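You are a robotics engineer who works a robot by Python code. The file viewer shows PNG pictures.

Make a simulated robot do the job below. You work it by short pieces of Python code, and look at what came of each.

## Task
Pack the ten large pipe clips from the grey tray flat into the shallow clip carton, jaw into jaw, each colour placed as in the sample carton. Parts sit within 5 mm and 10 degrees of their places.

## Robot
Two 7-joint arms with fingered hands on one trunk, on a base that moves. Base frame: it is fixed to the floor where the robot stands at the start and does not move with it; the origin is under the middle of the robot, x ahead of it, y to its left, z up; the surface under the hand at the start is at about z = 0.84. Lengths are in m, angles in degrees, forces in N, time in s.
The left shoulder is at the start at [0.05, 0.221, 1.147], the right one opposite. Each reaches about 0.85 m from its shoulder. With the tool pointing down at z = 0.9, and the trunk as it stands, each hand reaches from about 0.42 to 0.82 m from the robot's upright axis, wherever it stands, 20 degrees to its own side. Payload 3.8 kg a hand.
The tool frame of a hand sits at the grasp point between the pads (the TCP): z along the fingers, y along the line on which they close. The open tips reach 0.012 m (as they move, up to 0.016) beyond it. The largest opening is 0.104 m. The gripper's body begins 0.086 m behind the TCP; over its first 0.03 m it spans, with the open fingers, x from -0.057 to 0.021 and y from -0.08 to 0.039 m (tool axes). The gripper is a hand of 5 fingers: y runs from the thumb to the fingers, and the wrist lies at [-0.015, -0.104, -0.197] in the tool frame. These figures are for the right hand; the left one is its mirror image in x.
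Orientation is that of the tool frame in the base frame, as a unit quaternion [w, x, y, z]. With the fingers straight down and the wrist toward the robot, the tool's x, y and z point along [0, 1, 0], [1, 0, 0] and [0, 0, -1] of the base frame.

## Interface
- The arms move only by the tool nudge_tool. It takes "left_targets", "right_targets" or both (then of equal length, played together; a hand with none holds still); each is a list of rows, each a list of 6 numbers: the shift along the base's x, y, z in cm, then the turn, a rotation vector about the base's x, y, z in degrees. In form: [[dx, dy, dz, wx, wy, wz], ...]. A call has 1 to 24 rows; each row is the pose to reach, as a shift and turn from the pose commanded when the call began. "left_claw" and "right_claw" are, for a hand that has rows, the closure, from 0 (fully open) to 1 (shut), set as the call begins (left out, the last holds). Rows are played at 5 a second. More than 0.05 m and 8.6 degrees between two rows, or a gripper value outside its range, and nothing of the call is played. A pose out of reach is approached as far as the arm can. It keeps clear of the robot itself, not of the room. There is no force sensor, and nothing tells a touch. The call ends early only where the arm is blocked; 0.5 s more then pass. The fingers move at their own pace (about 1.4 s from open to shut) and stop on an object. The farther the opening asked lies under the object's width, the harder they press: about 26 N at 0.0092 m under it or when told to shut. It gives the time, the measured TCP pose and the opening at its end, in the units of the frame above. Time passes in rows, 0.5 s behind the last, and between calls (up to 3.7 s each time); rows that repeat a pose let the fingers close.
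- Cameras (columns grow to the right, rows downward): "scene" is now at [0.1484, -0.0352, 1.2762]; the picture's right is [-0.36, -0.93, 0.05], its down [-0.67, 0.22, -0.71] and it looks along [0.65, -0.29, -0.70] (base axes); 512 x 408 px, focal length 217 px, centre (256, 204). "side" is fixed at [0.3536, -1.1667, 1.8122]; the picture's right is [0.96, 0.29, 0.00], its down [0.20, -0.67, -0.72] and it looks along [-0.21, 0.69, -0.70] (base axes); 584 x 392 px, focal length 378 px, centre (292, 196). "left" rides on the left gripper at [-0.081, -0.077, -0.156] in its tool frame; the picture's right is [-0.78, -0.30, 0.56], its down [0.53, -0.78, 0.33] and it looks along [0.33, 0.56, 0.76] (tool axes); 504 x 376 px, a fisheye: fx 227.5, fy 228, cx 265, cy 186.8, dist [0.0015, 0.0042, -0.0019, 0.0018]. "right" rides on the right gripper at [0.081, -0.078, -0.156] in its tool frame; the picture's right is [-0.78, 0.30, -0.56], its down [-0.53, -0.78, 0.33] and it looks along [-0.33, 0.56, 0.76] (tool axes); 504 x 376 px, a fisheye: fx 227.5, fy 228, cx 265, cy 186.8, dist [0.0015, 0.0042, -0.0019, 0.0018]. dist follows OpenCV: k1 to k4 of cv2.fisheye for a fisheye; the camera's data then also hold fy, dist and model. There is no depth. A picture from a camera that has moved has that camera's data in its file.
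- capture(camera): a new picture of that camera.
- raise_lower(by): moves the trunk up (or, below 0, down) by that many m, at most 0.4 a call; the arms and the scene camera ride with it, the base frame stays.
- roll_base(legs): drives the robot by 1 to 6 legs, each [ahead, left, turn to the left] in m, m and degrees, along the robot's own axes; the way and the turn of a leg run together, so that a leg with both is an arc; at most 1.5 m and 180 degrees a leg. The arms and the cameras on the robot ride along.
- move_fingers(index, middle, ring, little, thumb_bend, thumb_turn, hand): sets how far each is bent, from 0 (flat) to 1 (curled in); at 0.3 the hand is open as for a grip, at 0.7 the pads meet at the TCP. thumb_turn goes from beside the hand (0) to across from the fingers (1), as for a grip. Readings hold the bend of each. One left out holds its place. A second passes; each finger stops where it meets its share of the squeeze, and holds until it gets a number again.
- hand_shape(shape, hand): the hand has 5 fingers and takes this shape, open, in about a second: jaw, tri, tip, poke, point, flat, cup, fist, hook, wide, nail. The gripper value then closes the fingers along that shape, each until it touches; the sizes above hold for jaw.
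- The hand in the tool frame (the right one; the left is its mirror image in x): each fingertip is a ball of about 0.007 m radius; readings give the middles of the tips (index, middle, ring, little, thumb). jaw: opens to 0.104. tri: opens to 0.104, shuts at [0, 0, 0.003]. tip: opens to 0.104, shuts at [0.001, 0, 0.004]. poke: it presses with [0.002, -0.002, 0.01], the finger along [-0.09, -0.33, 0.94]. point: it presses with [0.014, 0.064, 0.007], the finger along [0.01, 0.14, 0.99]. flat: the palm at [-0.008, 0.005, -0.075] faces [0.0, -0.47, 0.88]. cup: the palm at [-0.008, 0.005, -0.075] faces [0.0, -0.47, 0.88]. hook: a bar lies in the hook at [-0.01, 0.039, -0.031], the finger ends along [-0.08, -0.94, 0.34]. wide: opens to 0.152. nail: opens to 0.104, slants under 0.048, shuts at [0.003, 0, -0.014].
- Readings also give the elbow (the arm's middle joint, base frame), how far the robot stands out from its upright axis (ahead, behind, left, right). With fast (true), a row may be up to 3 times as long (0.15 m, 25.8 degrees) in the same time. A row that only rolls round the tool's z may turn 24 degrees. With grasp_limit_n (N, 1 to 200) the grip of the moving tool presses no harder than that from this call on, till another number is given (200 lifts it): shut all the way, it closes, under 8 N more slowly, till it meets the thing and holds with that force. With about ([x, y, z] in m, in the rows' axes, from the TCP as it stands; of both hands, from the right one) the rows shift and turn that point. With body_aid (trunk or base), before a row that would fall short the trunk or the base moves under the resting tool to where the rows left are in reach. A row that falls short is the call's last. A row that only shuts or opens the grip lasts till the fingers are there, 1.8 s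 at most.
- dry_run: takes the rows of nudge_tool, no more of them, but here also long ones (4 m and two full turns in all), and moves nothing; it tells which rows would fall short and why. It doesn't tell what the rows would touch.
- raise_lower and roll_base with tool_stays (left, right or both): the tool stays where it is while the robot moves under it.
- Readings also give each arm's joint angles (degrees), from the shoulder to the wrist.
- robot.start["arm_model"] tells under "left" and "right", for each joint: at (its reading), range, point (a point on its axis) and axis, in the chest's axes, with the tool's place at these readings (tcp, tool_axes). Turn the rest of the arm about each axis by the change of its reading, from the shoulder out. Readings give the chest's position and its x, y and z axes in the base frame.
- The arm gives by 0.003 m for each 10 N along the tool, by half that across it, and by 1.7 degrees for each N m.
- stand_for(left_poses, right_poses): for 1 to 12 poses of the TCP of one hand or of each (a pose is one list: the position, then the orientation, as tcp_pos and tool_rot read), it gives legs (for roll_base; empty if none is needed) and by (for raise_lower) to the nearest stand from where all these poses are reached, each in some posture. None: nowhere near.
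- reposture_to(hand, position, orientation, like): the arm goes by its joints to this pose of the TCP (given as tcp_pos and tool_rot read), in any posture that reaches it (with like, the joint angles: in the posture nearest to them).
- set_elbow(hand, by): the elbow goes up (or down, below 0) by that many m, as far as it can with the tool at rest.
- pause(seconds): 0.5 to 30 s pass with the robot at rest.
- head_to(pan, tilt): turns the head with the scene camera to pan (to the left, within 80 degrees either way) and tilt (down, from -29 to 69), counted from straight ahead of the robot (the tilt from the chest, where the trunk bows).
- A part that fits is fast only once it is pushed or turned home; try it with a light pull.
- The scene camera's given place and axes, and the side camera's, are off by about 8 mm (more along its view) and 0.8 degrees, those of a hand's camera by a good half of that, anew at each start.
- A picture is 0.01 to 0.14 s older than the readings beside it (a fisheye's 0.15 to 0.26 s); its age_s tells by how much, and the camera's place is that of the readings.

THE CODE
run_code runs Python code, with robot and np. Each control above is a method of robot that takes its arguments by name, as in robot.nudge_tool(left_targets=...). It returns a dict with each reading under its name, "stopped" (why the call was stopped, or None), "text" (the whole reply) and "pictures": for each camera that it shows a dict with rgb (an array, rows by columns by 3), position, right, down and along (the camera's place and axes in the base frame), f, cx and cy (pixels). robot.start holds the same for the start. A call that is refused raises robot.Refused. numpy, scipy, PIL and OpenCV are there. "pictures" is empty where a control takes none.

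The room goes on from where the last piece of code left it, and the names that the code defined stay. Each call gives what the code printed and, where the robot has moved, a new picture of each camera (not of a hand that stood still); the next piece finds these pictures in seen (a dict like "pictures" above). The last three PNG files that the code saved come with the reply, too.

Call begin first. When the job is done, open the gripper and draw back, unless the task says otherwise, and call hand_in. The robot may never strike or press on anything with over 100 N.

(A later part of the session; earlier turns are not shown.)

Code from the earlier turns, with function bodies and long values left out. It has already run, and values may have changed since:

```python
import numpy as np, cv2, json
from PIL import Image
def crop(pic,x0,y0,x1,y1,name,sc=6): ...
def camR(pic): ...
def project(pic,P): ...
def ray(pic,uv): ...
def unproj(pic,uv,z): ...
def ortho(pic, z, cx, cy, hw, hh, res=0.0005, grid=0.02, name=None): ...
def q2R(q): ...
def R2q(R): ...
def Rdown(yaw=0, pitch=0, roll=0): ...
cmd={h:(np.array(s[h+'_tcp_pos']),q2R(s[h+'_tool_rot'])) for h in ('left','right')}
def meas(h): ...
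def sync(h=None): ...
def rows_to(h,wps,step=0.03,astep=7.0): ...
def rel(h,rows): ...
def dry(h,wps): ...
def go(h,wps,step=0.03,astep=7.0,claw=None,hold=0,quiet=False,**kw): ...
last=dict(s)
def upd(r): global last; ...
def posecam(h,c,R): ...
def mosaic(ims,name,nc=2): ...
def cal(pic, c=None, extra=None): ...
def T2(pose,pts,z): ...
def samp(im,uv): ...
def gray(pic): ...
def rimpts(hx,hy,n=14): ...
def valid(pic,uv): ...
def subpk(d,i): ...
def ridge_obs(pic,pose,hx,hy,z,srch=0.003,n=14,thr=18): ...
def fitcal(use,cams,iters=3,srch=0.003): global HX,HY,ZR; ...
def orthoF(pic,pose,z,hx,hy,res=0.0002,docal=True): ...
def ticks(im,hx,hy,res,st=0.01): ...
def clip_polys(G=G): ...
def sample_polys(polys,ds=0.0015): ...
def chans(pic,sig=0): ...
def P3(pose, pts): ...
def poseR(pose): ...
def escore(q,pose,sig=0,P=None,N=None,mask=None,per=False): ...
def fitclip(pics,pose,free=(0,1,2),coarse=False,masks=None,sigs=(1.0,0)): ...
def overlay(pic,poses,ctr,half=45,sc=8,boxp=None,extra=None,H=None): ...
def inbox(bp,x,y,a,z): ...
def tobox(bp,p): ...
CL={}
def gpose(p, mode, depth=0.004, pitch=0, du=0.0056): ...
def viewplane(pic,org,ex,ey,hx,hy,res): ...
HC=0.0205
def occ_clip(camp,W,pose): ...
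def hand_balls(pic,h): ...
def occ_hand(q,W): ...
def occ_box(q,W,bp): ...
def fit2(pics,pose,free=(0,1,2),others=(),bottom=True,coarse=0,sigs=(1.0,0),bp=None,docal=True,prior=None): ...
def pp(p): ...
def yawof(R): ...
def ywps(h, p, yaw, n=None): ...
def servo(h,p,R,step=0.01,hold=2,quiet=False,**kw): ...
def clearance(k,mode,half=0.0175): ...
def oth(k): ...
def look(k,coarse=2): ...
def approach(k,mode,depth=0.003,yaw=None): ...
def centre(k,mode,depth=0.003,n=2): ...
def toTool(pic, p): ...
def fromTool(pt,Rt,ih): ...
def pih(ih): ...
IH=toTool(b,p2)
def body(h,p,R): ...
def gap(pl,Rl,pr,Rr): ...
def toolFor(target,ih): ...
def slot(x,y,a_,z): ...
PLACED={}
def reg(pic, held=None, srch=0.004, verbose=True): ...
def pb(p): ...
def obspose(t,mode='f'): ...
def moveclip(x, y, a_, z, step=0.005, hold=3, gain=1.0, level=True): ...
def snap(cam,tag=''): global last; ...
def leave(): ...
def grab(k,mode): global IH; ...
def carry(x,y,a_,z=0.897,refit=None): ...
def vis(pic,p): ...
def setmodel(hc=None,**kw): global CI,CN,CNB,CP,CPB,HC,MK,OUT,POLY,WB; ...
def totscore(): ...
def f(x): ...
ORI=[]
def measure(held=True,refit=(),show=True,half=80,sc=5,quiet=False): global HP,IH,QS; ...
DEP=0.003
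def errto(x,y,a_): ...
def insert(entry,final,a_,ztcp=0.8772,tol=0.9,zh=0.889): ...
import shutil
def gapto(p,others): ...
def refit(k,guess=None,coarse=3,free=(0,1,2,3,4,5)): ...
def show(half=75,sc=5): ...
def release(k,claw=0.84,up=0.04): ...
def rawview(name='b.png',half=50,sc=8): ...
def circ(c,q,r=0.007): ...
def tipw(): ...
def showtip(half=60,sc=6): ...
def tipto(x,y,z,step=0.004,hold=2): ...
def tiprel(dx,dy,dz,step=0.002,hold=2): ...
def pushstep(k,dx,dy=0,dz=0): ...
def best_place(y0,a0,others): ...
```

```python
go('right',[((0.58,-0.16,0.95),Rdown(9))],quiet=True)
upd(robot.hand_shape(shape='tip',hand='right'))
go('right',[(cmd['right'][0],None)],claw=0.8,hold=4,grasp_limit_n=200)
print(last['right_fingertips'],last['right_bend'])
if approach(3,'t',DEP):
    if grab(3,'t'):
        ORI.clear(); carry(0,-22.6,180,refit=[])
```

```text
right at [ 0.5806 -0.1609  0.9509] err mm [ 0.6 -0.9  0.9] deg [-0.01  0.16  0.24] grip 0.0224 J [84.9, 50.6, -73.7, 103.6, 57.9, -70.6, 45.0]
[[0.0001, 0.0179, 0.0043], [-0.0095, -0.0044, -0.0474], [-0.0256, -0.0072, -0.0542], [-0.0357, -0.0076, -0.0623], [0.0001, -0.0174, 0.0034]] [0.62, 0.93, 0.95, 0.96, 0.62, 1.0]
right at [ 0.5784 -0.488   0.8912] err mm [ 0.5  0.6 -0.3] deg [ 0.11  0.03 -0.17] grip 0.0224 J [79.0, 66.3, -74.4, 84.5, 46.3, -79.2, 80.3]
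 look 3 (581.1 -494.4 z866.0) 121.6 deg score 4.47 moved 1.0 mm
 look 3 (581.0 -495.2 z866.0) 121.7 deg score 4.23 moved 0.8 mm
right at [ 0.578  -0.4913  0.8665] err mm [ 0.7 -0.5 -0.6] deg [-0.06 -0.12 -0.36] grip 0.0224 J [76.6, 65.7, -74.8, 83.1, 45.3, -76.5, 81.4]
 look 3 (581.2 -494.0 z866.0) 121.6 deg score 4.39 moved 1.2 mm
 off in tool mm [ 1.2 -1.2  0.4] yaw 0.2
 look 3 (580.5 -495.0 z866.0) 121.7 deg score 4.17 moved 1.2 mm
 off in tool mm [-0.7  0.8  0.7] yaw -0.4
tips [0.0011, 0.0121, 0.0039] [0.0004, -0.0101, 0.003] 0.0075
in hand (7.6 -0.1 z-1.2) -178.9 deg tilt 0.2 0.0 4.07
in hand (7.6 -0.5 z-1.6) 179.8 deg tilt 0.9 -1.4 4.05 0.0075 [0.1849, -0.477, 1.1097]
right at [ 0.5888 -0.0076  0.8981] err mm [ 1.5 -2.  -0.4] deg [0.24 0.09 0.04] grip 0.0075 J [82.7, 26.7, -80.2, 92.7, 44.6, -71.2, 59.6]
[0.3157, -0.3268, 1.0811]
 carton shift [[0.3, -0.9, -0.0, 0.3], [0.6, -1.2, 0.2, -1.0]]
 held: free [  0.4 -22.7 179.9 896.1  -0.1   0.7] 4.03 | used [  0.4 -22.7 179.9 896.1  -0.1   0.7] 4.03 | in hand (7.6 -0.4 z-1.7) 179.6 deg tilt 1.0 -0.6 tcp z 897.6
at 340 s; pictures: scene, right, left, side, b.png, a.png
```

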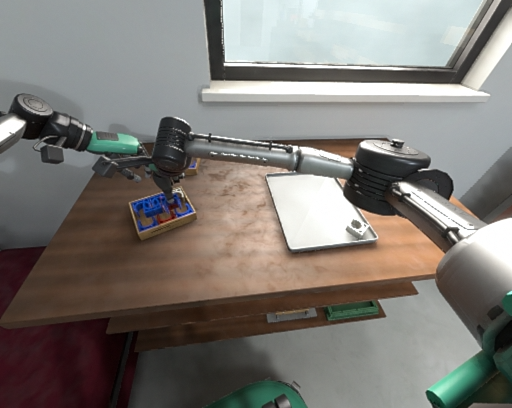

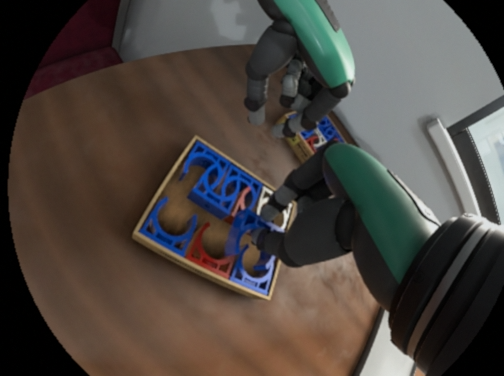

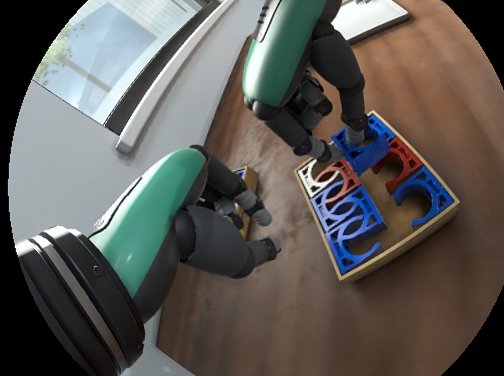

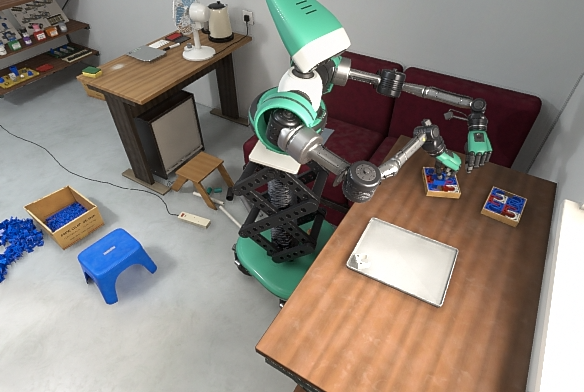

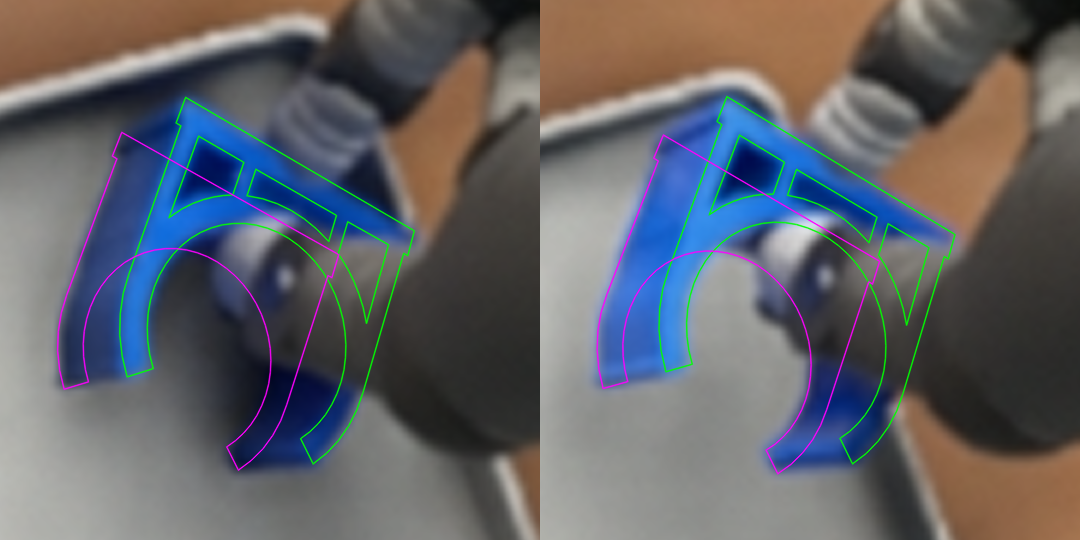

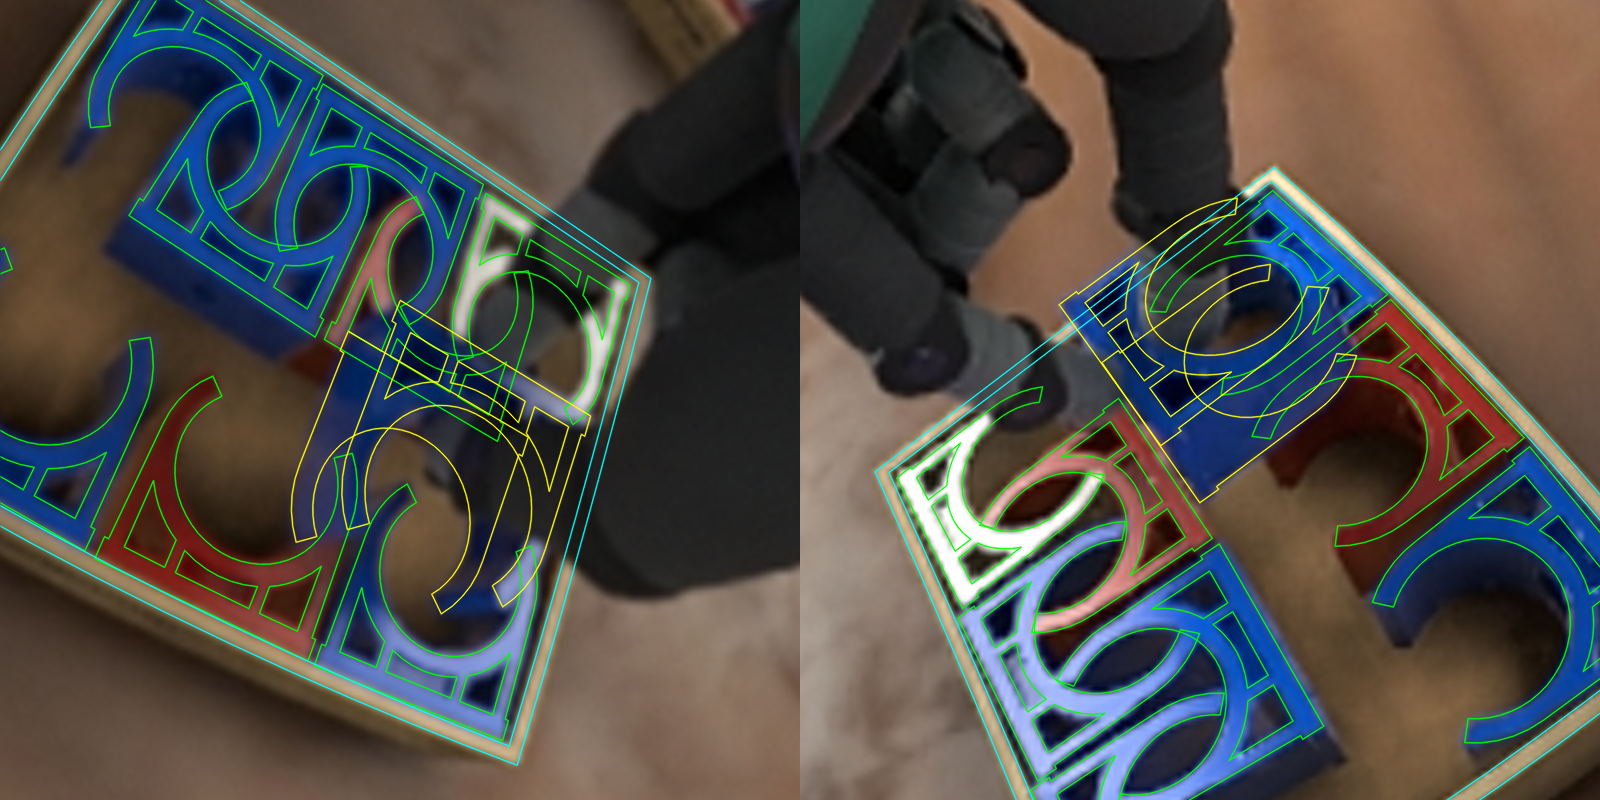

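```python
ok=insert((0,-22.4),(0,-22.8),180,ztcp=0.8768,zh=0.888)
shutil.copy('a.png','c.png')
if ok: release(3)
```

```text
move mm [-0.5  0.2 -8. ] deg [-0.2  0.6  0.1]
 carton shift [[-0.4, -0.8, -0.0, 0.6], [0.6, -1.3, 0.2, -1.0]]
 held: free [  0.2 -21.5 179.9 888.8  -0.2  -1.5] 4.04 | used [  0.2 -21.6 179.9 888.8  -0.   -0.7] 4.02 | in hand (7.4 -0.2 z-1.2) 179.6 deg tilt 0.6 -2.3 tcp z 889.9
  worst corner 0.9
 carton shift [[-0.2, -0.9, -0.1, 1.1], [0.6, -1.2, 0.2, -0.9]]
 held: free [  0.2 -21.4 180.4 880.4  -0.7  -0.2] 3.85 | used [  0.3 -21.5 180.1 880.3  -0.2  -0.6] 3.83 | in hand (7.5 -0.2 z-1.2) -179.9 deg tilt 0.1 -0.9 tcp z 881.5
  in-hand change deg 1.0, up mm -0.1, worst corner 1.0
move mm [-0.  -1.1 -4. ] deg [-0.1 -0.5 -0.1]
 carton shift [[0.1, -1.0, 0.0, 1.0], [0.6, -1.2, 0.2, -0.9]]
 held: free [ -0.6 -22.3 181.8 876.    0.    2.2] 3.81 | used [ -0.6 -22.3 180.7 875.9  -0.1   0.3] 3.77 | in hand (7.5 -0.2 z-1.2) -178.5 deg tilt 0.5 1.2 tcp z 877.1
  worst corner 1.0
move mm [ 0.5 -0.2 -0.2] deg [-0.1  0.3 -0.6]
 carton shift [[-0.4, -1.2, 0.0, 1.1], [0.6, -1.1, 0.2, -0.9]]
 held: free [  0.5 -23.1 180.8 876.   -0.2   2.3] 3.88 | used [  0.5 -23.  180.7 876.   -0.2   1.6] 3.88 | in hand (7.5 -0.4 z-1.3) -178.9 deg tilt 0.4 1.2 tcp z 877.1
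  worst corner 1.4
move mm [-0.4  0.2 -0.1] deg [-0.4  1.3 -0.6]
 carton shift [[-0.1, -1.0, 0.0, 0.5], [0.6, -1.3, 0.2, -1.0]]
 held: free [ -0.8 -22.9 180.5 876.    0.2   0.8] 3.72 | used [ -0.8 -22.9 180.5 876.    0.3   0.8] 3.72 | in hand (7.4 -0.5 z-1.4) -178.8 deg tilt 0.4 1.1 tcp z 877.4
  worst corner 1.0
right at [ 0.5867 -0.0071  0.8772] err mm [-0.2 -0.5 -0.7] deg [-0.1  -0.23  0.18] grip 0.0168 J [81.4, 25.3, -80.8, 90.5, 44.0, -71.5, 59.9]
 carton shift [[0.8, -1.3, 0.1, 1.2], [0.9, -0.9, 0.2, -1.3]]
 placed 4 [-54.5  43.6  -0.  864.5] score 4.85 moved 0.1
 placed 5 [-54.6 -43.9   0.9 864.5] score 5.54 moved 0.0
 placed 6 [-54.9  -0.5   0.3 864.5] score 4.77 moved 0.1
 placed 7 [ 55.1  42.4 181.  864.5] score 5.14 moved 0.4
 placed 8 [ 53.9 -43.6 181.5 864.5] score 7.46 moved 0.1
 placed 9 [ 54.2  -0.2 181.7 864.5] score 5.83 moved 0.0
 placed 1 [  2.5 -22.8  -0.  864.5] score 5.95 moved 0.1
 placed 2 [  2.4  21.3  -2.4 864.5] score 5.27 moved 0.4
3 [  1.3 -23.4 179.  864.5] 5.07 | free [  1.3 -23.2 179.  864.8   0.4  -0.1] 5.09
at 350 s; pictures: scene, right, side, c.png, a.png
```

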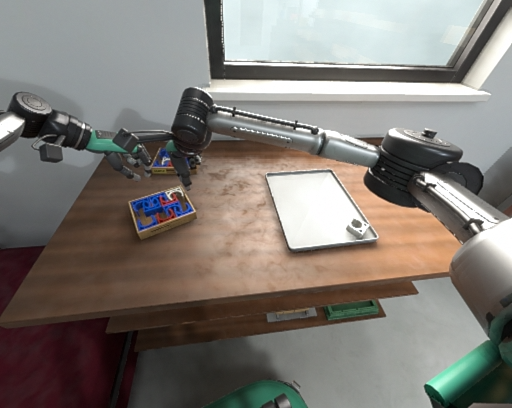

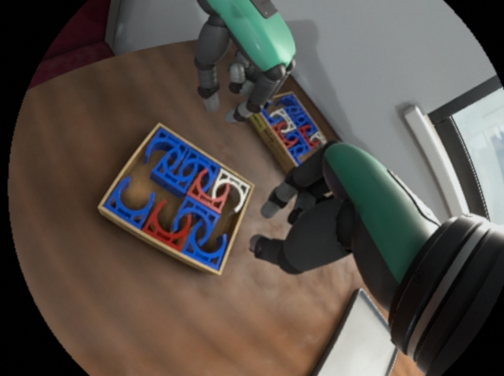

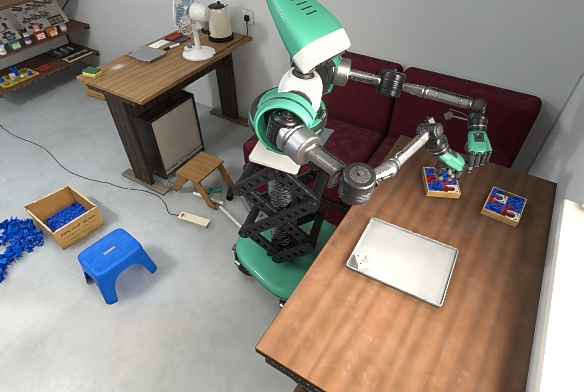

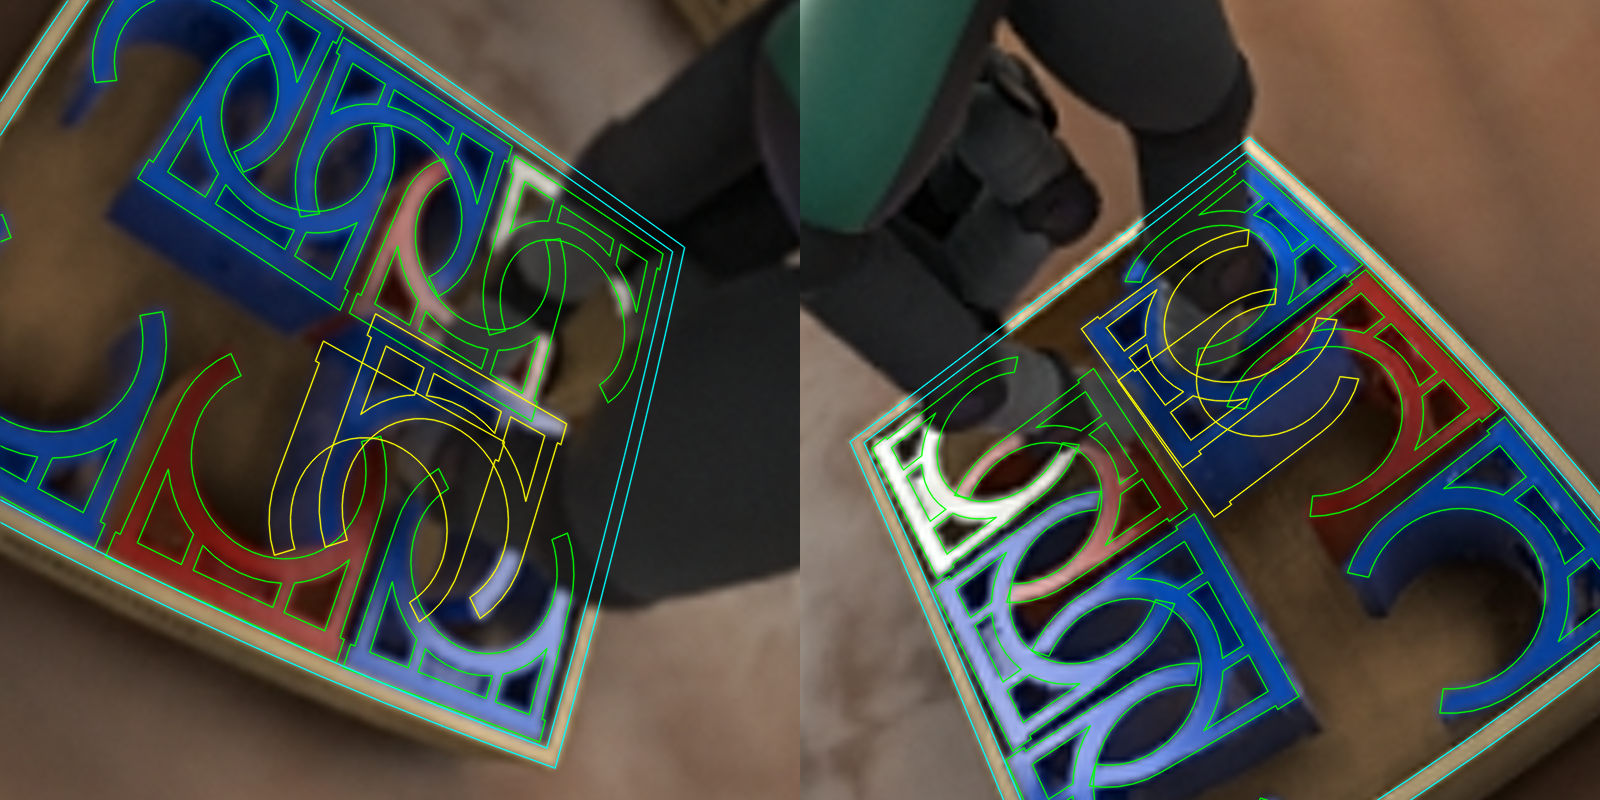

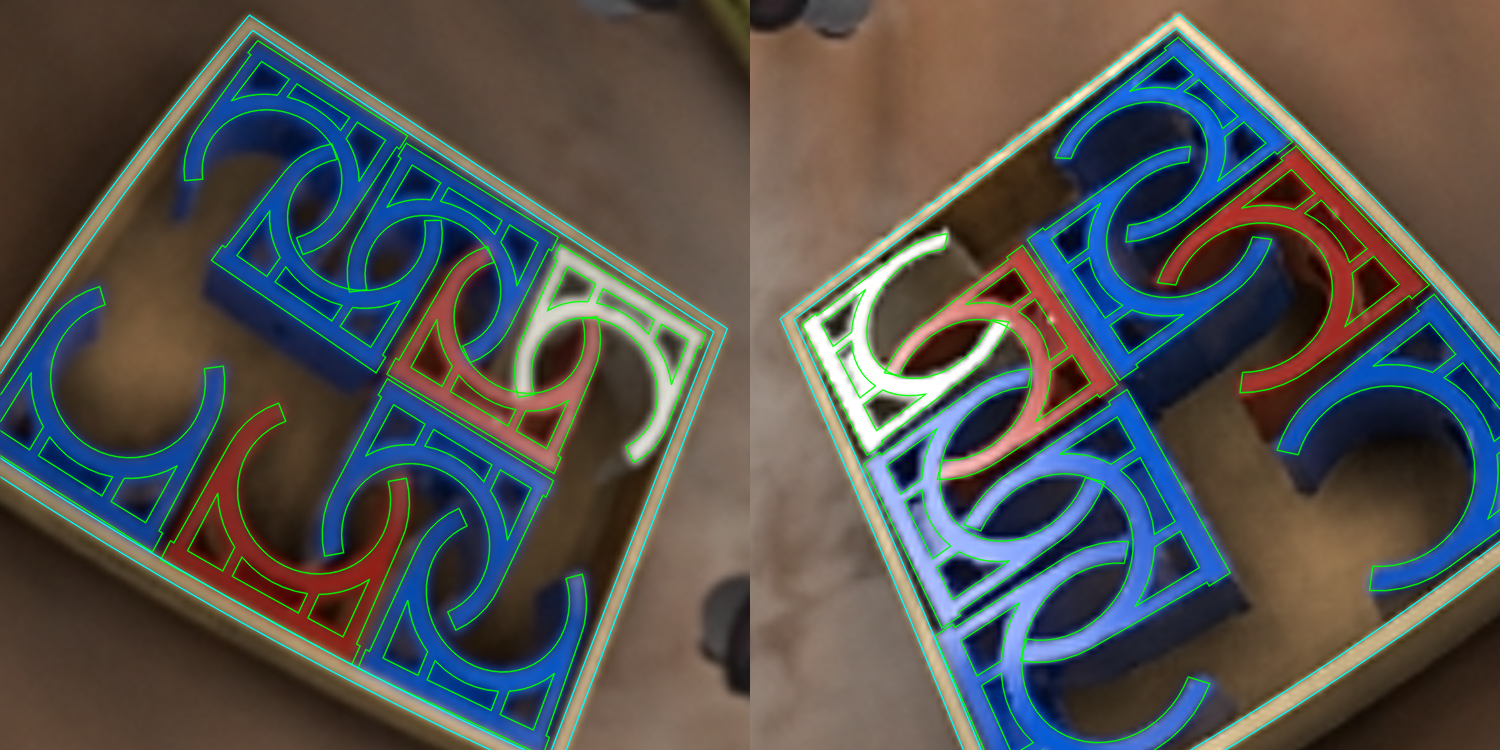

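```python
leave()
w,yw=gpose(CL[10],'f',DEP)
print(dry('right',[(w+[0,0,0.065],Rdown(yw)),(w,None),(w+[0,0,0.04],None),((0.42,-0.40,0.905),Rdown(-35)),((0.48,-0.37,0.905),Rdown(-95)),((0.48,-0.37,0.866),None),((0.48,-0.37,0.93),None),((0.48,-0.37,0.93),Rdown(0)),((0.48,-0.37,0.93),Rdown(85)),((0.48,-0.37,0.866),None)])[:300])
if approach(10,'f',DEP): print(grab(10,'f'))
```

```text
every row is in reach
right fingertips at the last pose, as now bent (base frame): [[0.481, -0.355, 0.862], [0.489, -0.375, 0.913], [0.505, -0.38, 0.922], [0.516, -0.382, 0.928], [0.479, -0.386, 0.863]]
right at [ 0.3512 -0.4363  0.8916] err mm [-1.4 -1.5  0.1] deg [ 0.23 -0.28  0.13] grip 0.0194 J [79.7, 117.7, -88.4, 123.0, 107.1, -38.6, -29.0]
 look 10 (347.8 -436.9 z866.0) 23.5 deg score 3.32 moved 0.4 mm
 look 10 (346.6 -437.0 z866.0) 23.8 deg score 3.57 moved 1.3 mm
right at [ 0.3515 -0.4349  0.8664] err mm [-0.3 -1.  -0.8] deg [-0.12  0.18 -0.29] grip 0.0194 J [77.6, 115.7, -90.7, 122.2, 104.5, -34.9, -27.7]
 look 10 (348.1 -437.3 z866.0) 24.1 deg score 3.82 moved 1.5 mm
 off in tool mm [-1.1  1.1 -0.2] yaw 0.7
 look 10 (348.1 -436.5 z866.0) 24.0 deg score 3.72 moved 0.8 mm
 off in tool mm [-0.5  0.4  0.1] yaw -0.5
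tips [0.0009, 0.0101, 0.0034] [0.0, -0.0108, 0.0033] 0.0072
in hand (-4.5 -0.5 z-0.6) 0.9 deg tilt -0.1 0.3 3.36
in hand (-4.7 -0.2 z0.5) -0.1 deg tilt -0.6 3.9 3.28 0.0072 [-0.0536, -0.4955, 1.1873]
True
at 361 s; pictures: scene, right, side, a.png, b.png
```

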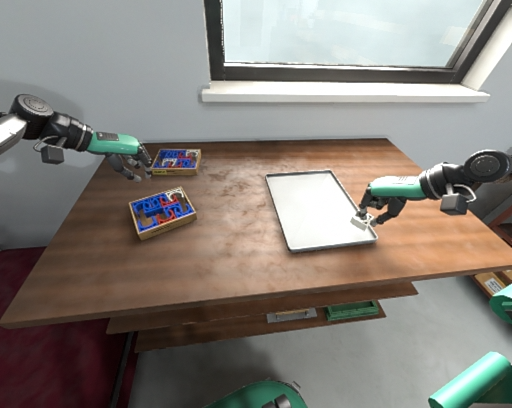

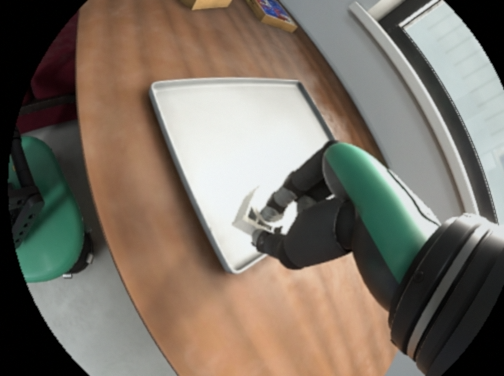

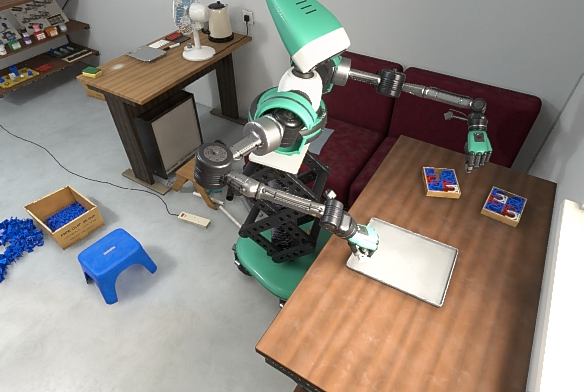

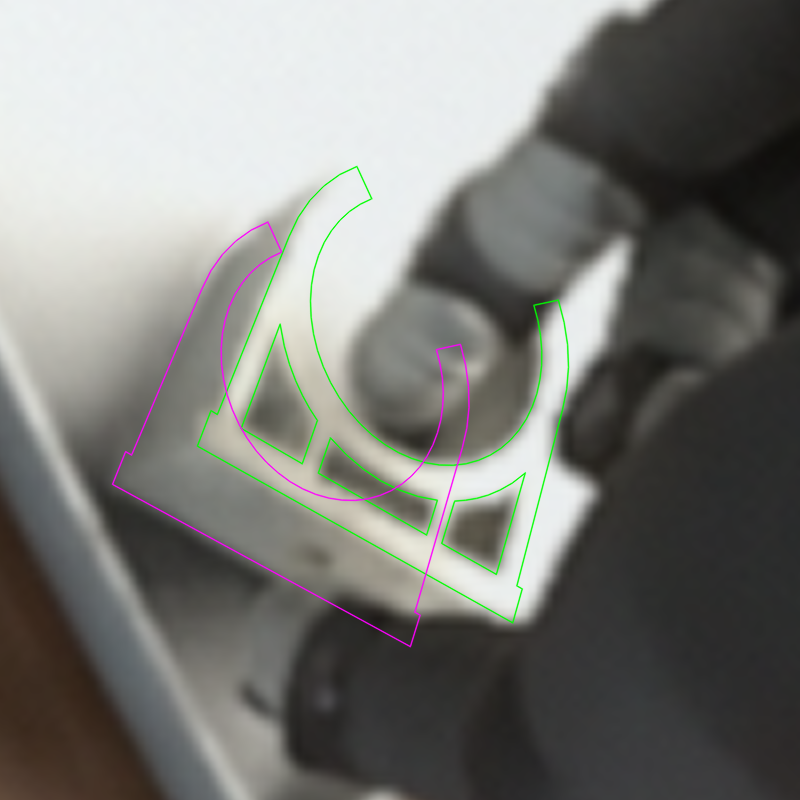

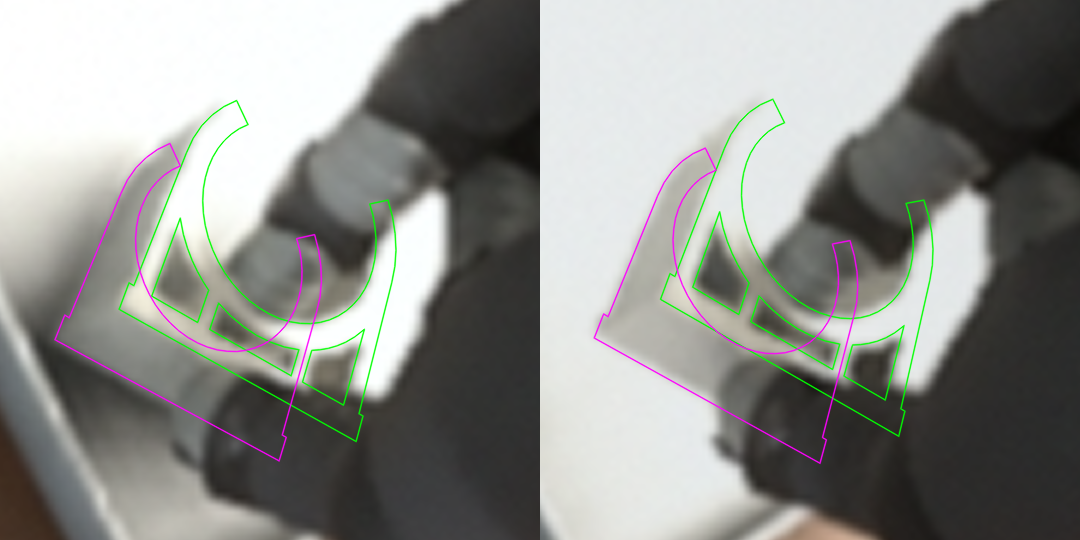

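```python
go('right',ywps('right',(0.48,-0.37,0.90),-95),step=0.015,astep=5,hold=1)
go('right',[((0.48,-0.37,0.875),None)],step=0.008,quiet=True)
go('right',[((0.48,-0.37,0.868),None)],step=0.003,hold=2)
go('right',[(cmd['right'][0],None)],claw=0.8,hold=4,quiet=True)
g=fromTool(*meas('right'),IH); CL[10]=np.r_[g[:3],0.866]
go('right',[((0.48,-0.37,0.895),None)],step=0.008,hold=2,quiet=True)
ok,a,p=look(10,3)
Image.fromarray(overlay(a,[p],P3(p,[0.017,0]),50,8,H=HC)).save('c.png')
if ok and approach(10,'t',DEP): print(grab(10,'t'))
```

```text
right at [ 0.481  -0.3709  0.9007] err mm [ 1.  -0.9  0.7] deg [ 0.11 -0.    0.07] grip 0.005 J [82.4, 61.4, -79.1, 104.0, 55.1, -115.1, 131.1]
right at [ 0.4815 -0.3693  0.8677] err mm [ 1.5  0.7 -0.3] deg [ 0.11 -0.    0.07] grip 0.0061 J [79.2, 60.5, -80.1, 102.7, 53.1, -111.9, 132.5]
 look 10 (483.0 -364.9 z866.0) -97.0 deg score 2.46 moved 0.7 mm
right at [ 0.484  -0.371   0.8899] err mm [ 1.7 -0.6 -1.6] deg [ 0.22 -0.13  0.07] grip 0.0214 J [80.2, 73.5, -77.5, 81.8, 122.5, -76.8, -81.3]
 look 10 (483.2 -363.3 z866.0) -96.6 deg score 3.47 moved 1.6 mm
 look 10 (482.5 -363.6 z866.0) -96.6 deg score 3.67 moved 0.7 mm
right at [ 0.4829 -0.3694  0.8658] err mm [ 1.5 -0.7 -0.8] deg [0.09 0.2  0.08] grip 0.0214 J [77.6, 72.2, -78.0, 80.2, 122.7, -75.1, -83.6]
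 look 10 (483.3 -363.6 z866.0) -96.6 deg score 4.17 moved 0.8 mm
 off in tool mm [-0.3 -0.3 -0.9] yaw -0.1
 off in tool mm [-0.3 -0.3 -0.9] yaw -0.1
tips [0.0011, 0.0108, 0.004] [-0.0009, -0.01, 0.003] 0.0084
in hand (7.2 0.0 z0.4) -178.9 deg tilt 0.4 -0.3 3.57
in hand (7.3 -0.1 z0.0) -179.5 deg tilt 0.6 -1.5 2.64 0.0084 [0.1596, -0.4937, 1.1214]
True
at 386 s; pictures: scene, right, side, c.png, a.png, b.png
```

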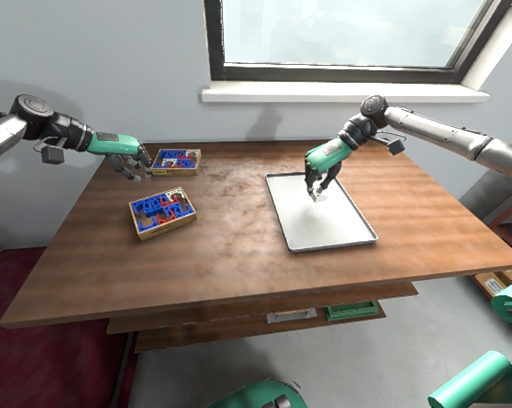

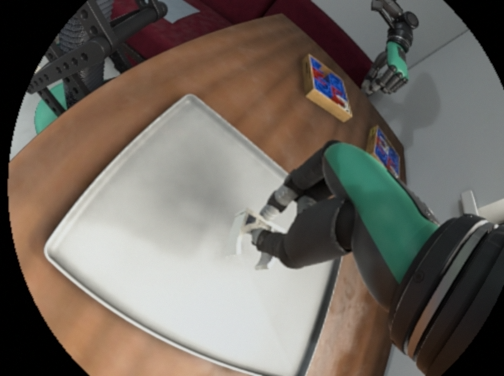

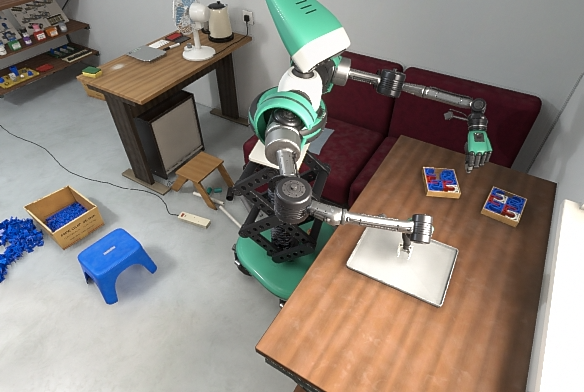

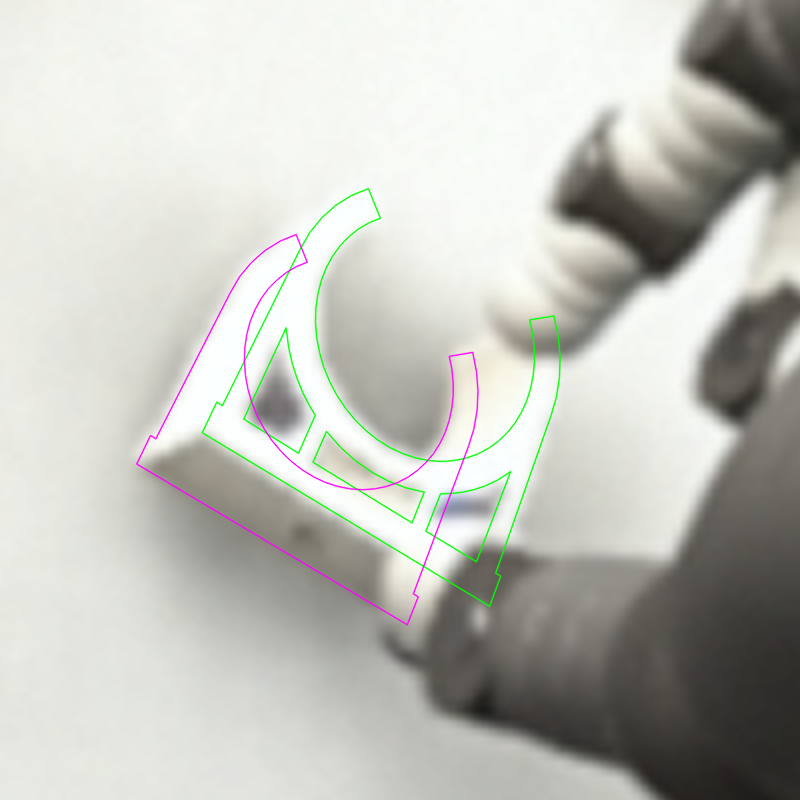

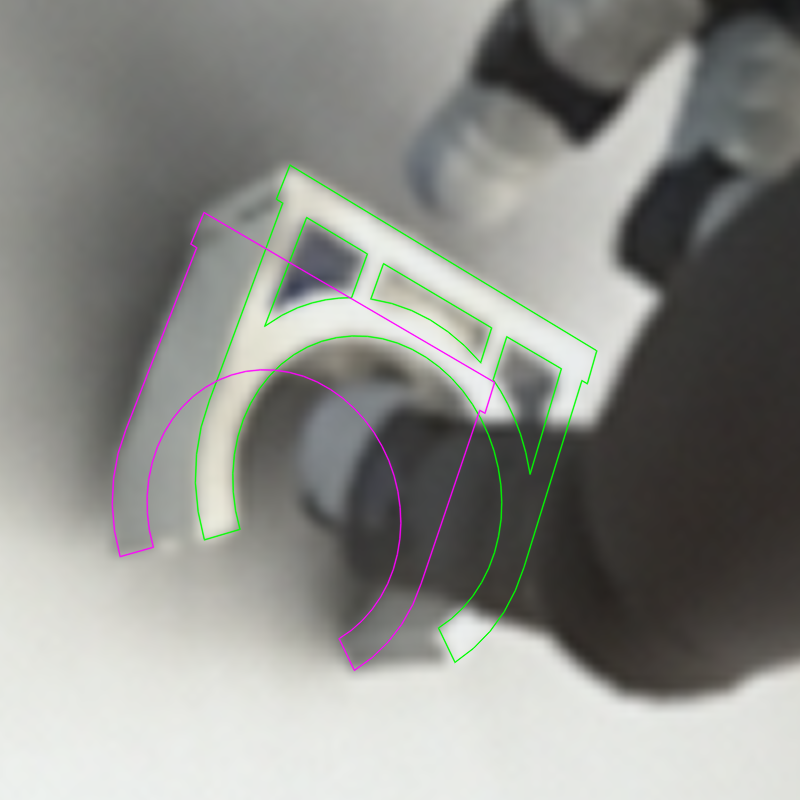

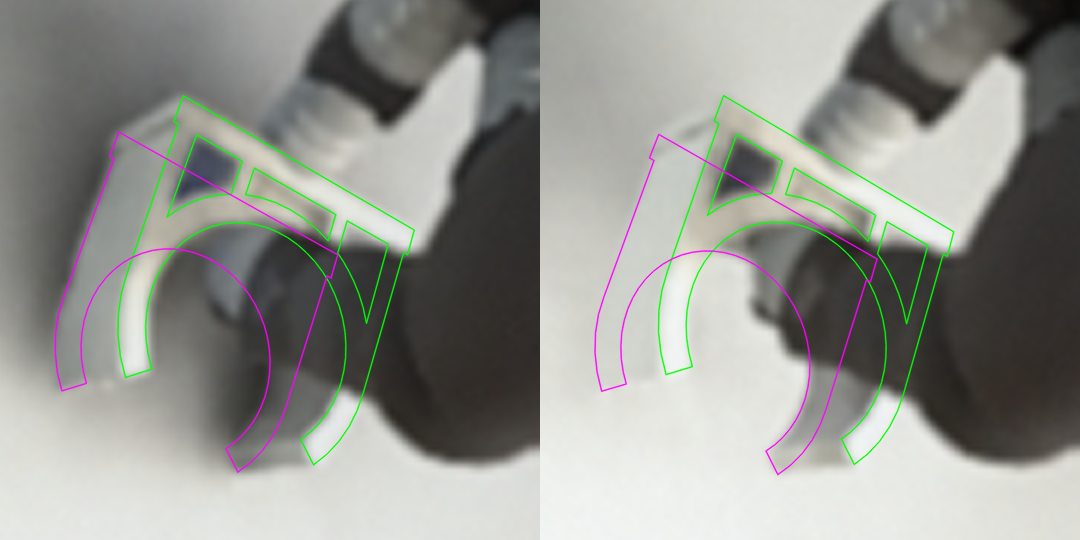

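```python
best_place(21.3,180,PLACED)
ORI.clear(); carry(0,21.0,179,refit=[])
```

```text
best 0.0 20.8 179 {4: np.float64(1.9), 6: np.float64(2.2), 1: np.float64(3.4), 2: np.float64(1.9), 3: np.float64(2.1)}
right at [0.5809 0.0358 0.8967] err mm [ 0.3 -1.6 -0.1] deg [ 0.02 -0.26 -0.25] grip 0.0084 J [89.2, 19.8, -88.5, 89.3, 46.2, -71.1, 68.8]
[0.3342, -0.2898, 1.108]
 carton shift [[-0.4, -0.7, 0.1, 0.7], [1.1, 0.1, 0.1, -0.4]]
 held: free [  0.9  20.9 178.6 895.6  -0.3  -0.5] 4.99 | used [  0.9  20.9 178.6 895.6  -0.3  -0.5] 4.98 | in hand (7.3 -0.1 z-0.2) -179.6 deg tilt 0.3 -2.3 tcp z 895.6
at 395 s; pictures: scene, right, left, side, a.png
```

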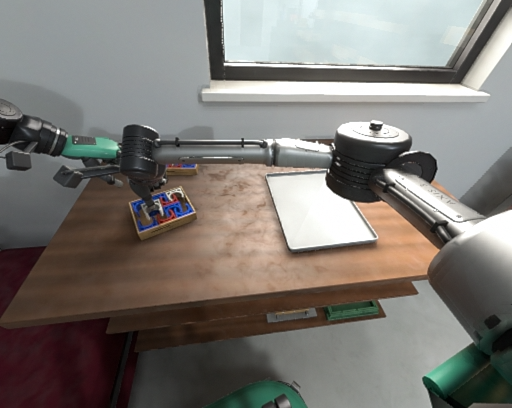

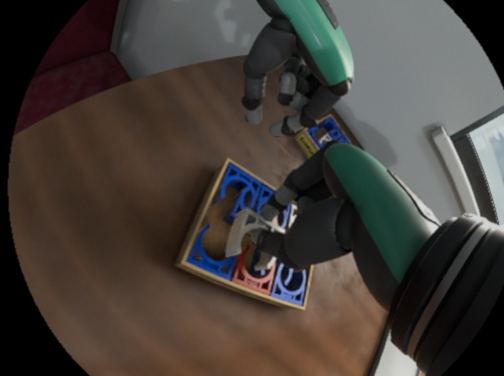

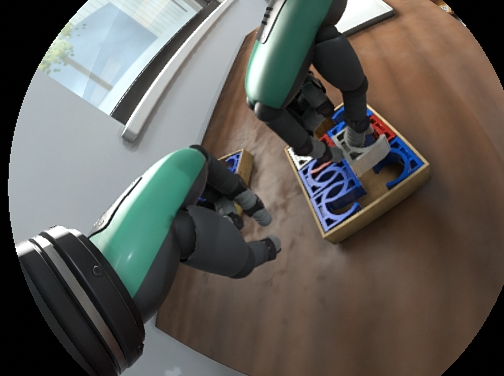

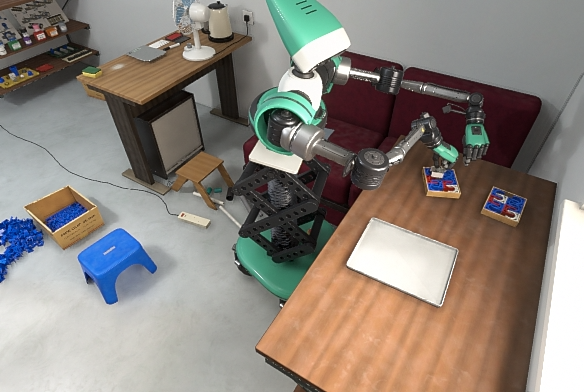

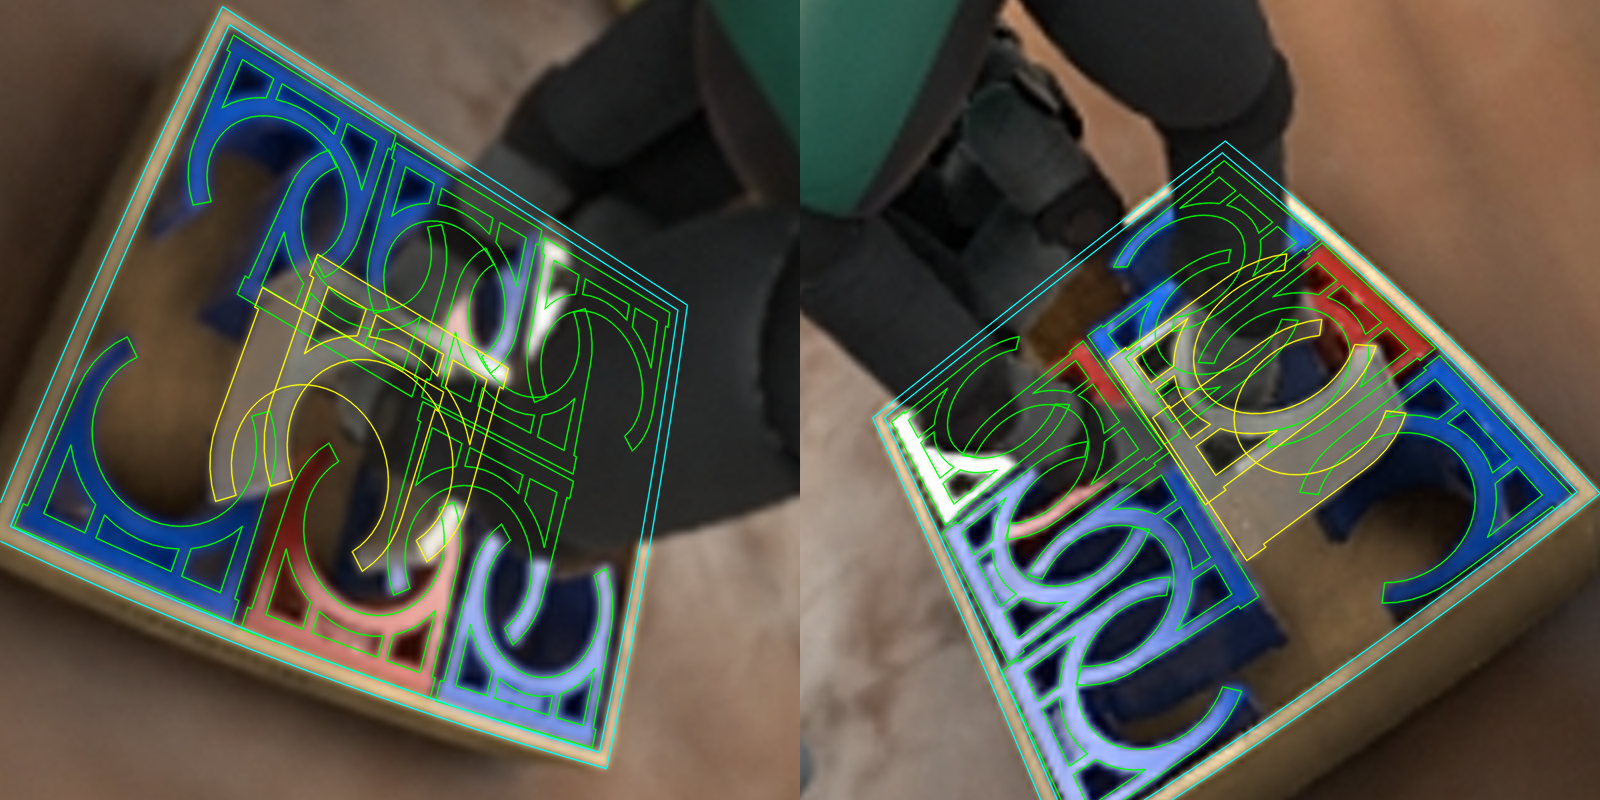

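```python
ok=insert((-0.2,21.0),(-0.4,21.0),179,ztcp=0.8768,zh=0.888)
shutil.copy('a.png','c.png')
if ok: release(10)
```

```text
move mm [-1.1 -0.1 -7.7] deg [-0.3 -0.6  0.4]
 carton shift [[-0.2, -0.8, 0.0, 0.6], [1.1, 0.0, 0.1, -0.4]]
 held: free [ -0.3  21.1 180.  888.3  -0.    0.5] 5.15 | used [ -0.2  21.  179.7 888.2  -0.1   0.2] 5.14 | in hand (7.3 0.1 z-0.0) -179.1 deg tilt 0.3 -1.6 tcp z 888.1
  worst corner 0.5
 carton shift [[-0.0, -0.4, -0.0, 1.1], [1.0, 0.0, 0.1, -0.4]]
 held: free [ -0.5  21.5 180.2 880.1   0.    0.8] 5.11 | used [ -0.5  21.5 179.9 880.1  -0.1   0.4] 5.10 | in hand (7.4 0.1 z-0.0) -178.9 deg tilt 0.5 -1.4 tcp z 879.9
  in-hand change deg 0.7, up mm 0.0, worst corner 0.8
move mm [ 0.1 -0.3 -2.6] deg [-0.1  0.3 -0.8]
 carton shift [[0.2, -0.7, 0.1, 0.8], [1.0, -0.1, 0.1, -0.4]]
 held: free [ -0.5  20.5 176.2 877.    0.6  -0.6] 4.91 | used [ -0.4  21.1 178.1 877.3   0.5   0. ] 4.67 | in hand (7.5 0.2 z-0.5) 178.2 deg tilt 0.5 -2.5 tcp z 877.2
  worst corner 0.8
move mm [ 0.1 -0.2 -0.3] deg [0.4 0.1 0.8]
 carton shift [[0.0, -0.7, -0.0, 1.1], [1.1, 0.1, 0.1, -0.3]]
 held: free [  0.3  20.8 177.  877.5  -0.1  -1.4] 4.81 | used [  0.2  21.2 178.1 877.8  -0.1  -0.6] 4.79 | in hand (7.5 0.2 z-0.5) 178.0 deg tilt 0.6 -3.1 tcp z 877.8
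  worst corner 1.1
move mm [-0.5 -0.3 -0.9] deg [-0.  -0.6  0.7]
 carton shift [[0.2, -0.5, -0.0, 1.6], [1.0, 0.0, 0.1, -0.4]]
 held: free [ -1.1  20.3 179.1 876.4  -0.    1.6] 5.00 | used [ -1.2  20.1 178.2 876.2   0.1   0.1] 4.89 | in hand (7.2 0.1 z-0.1) 179.6 deg tilt 0.3 -0.6 tcp z 876.2
  worst corner 1.4
at 401 s; pictures: scene, right, side, a.png, c.png
```

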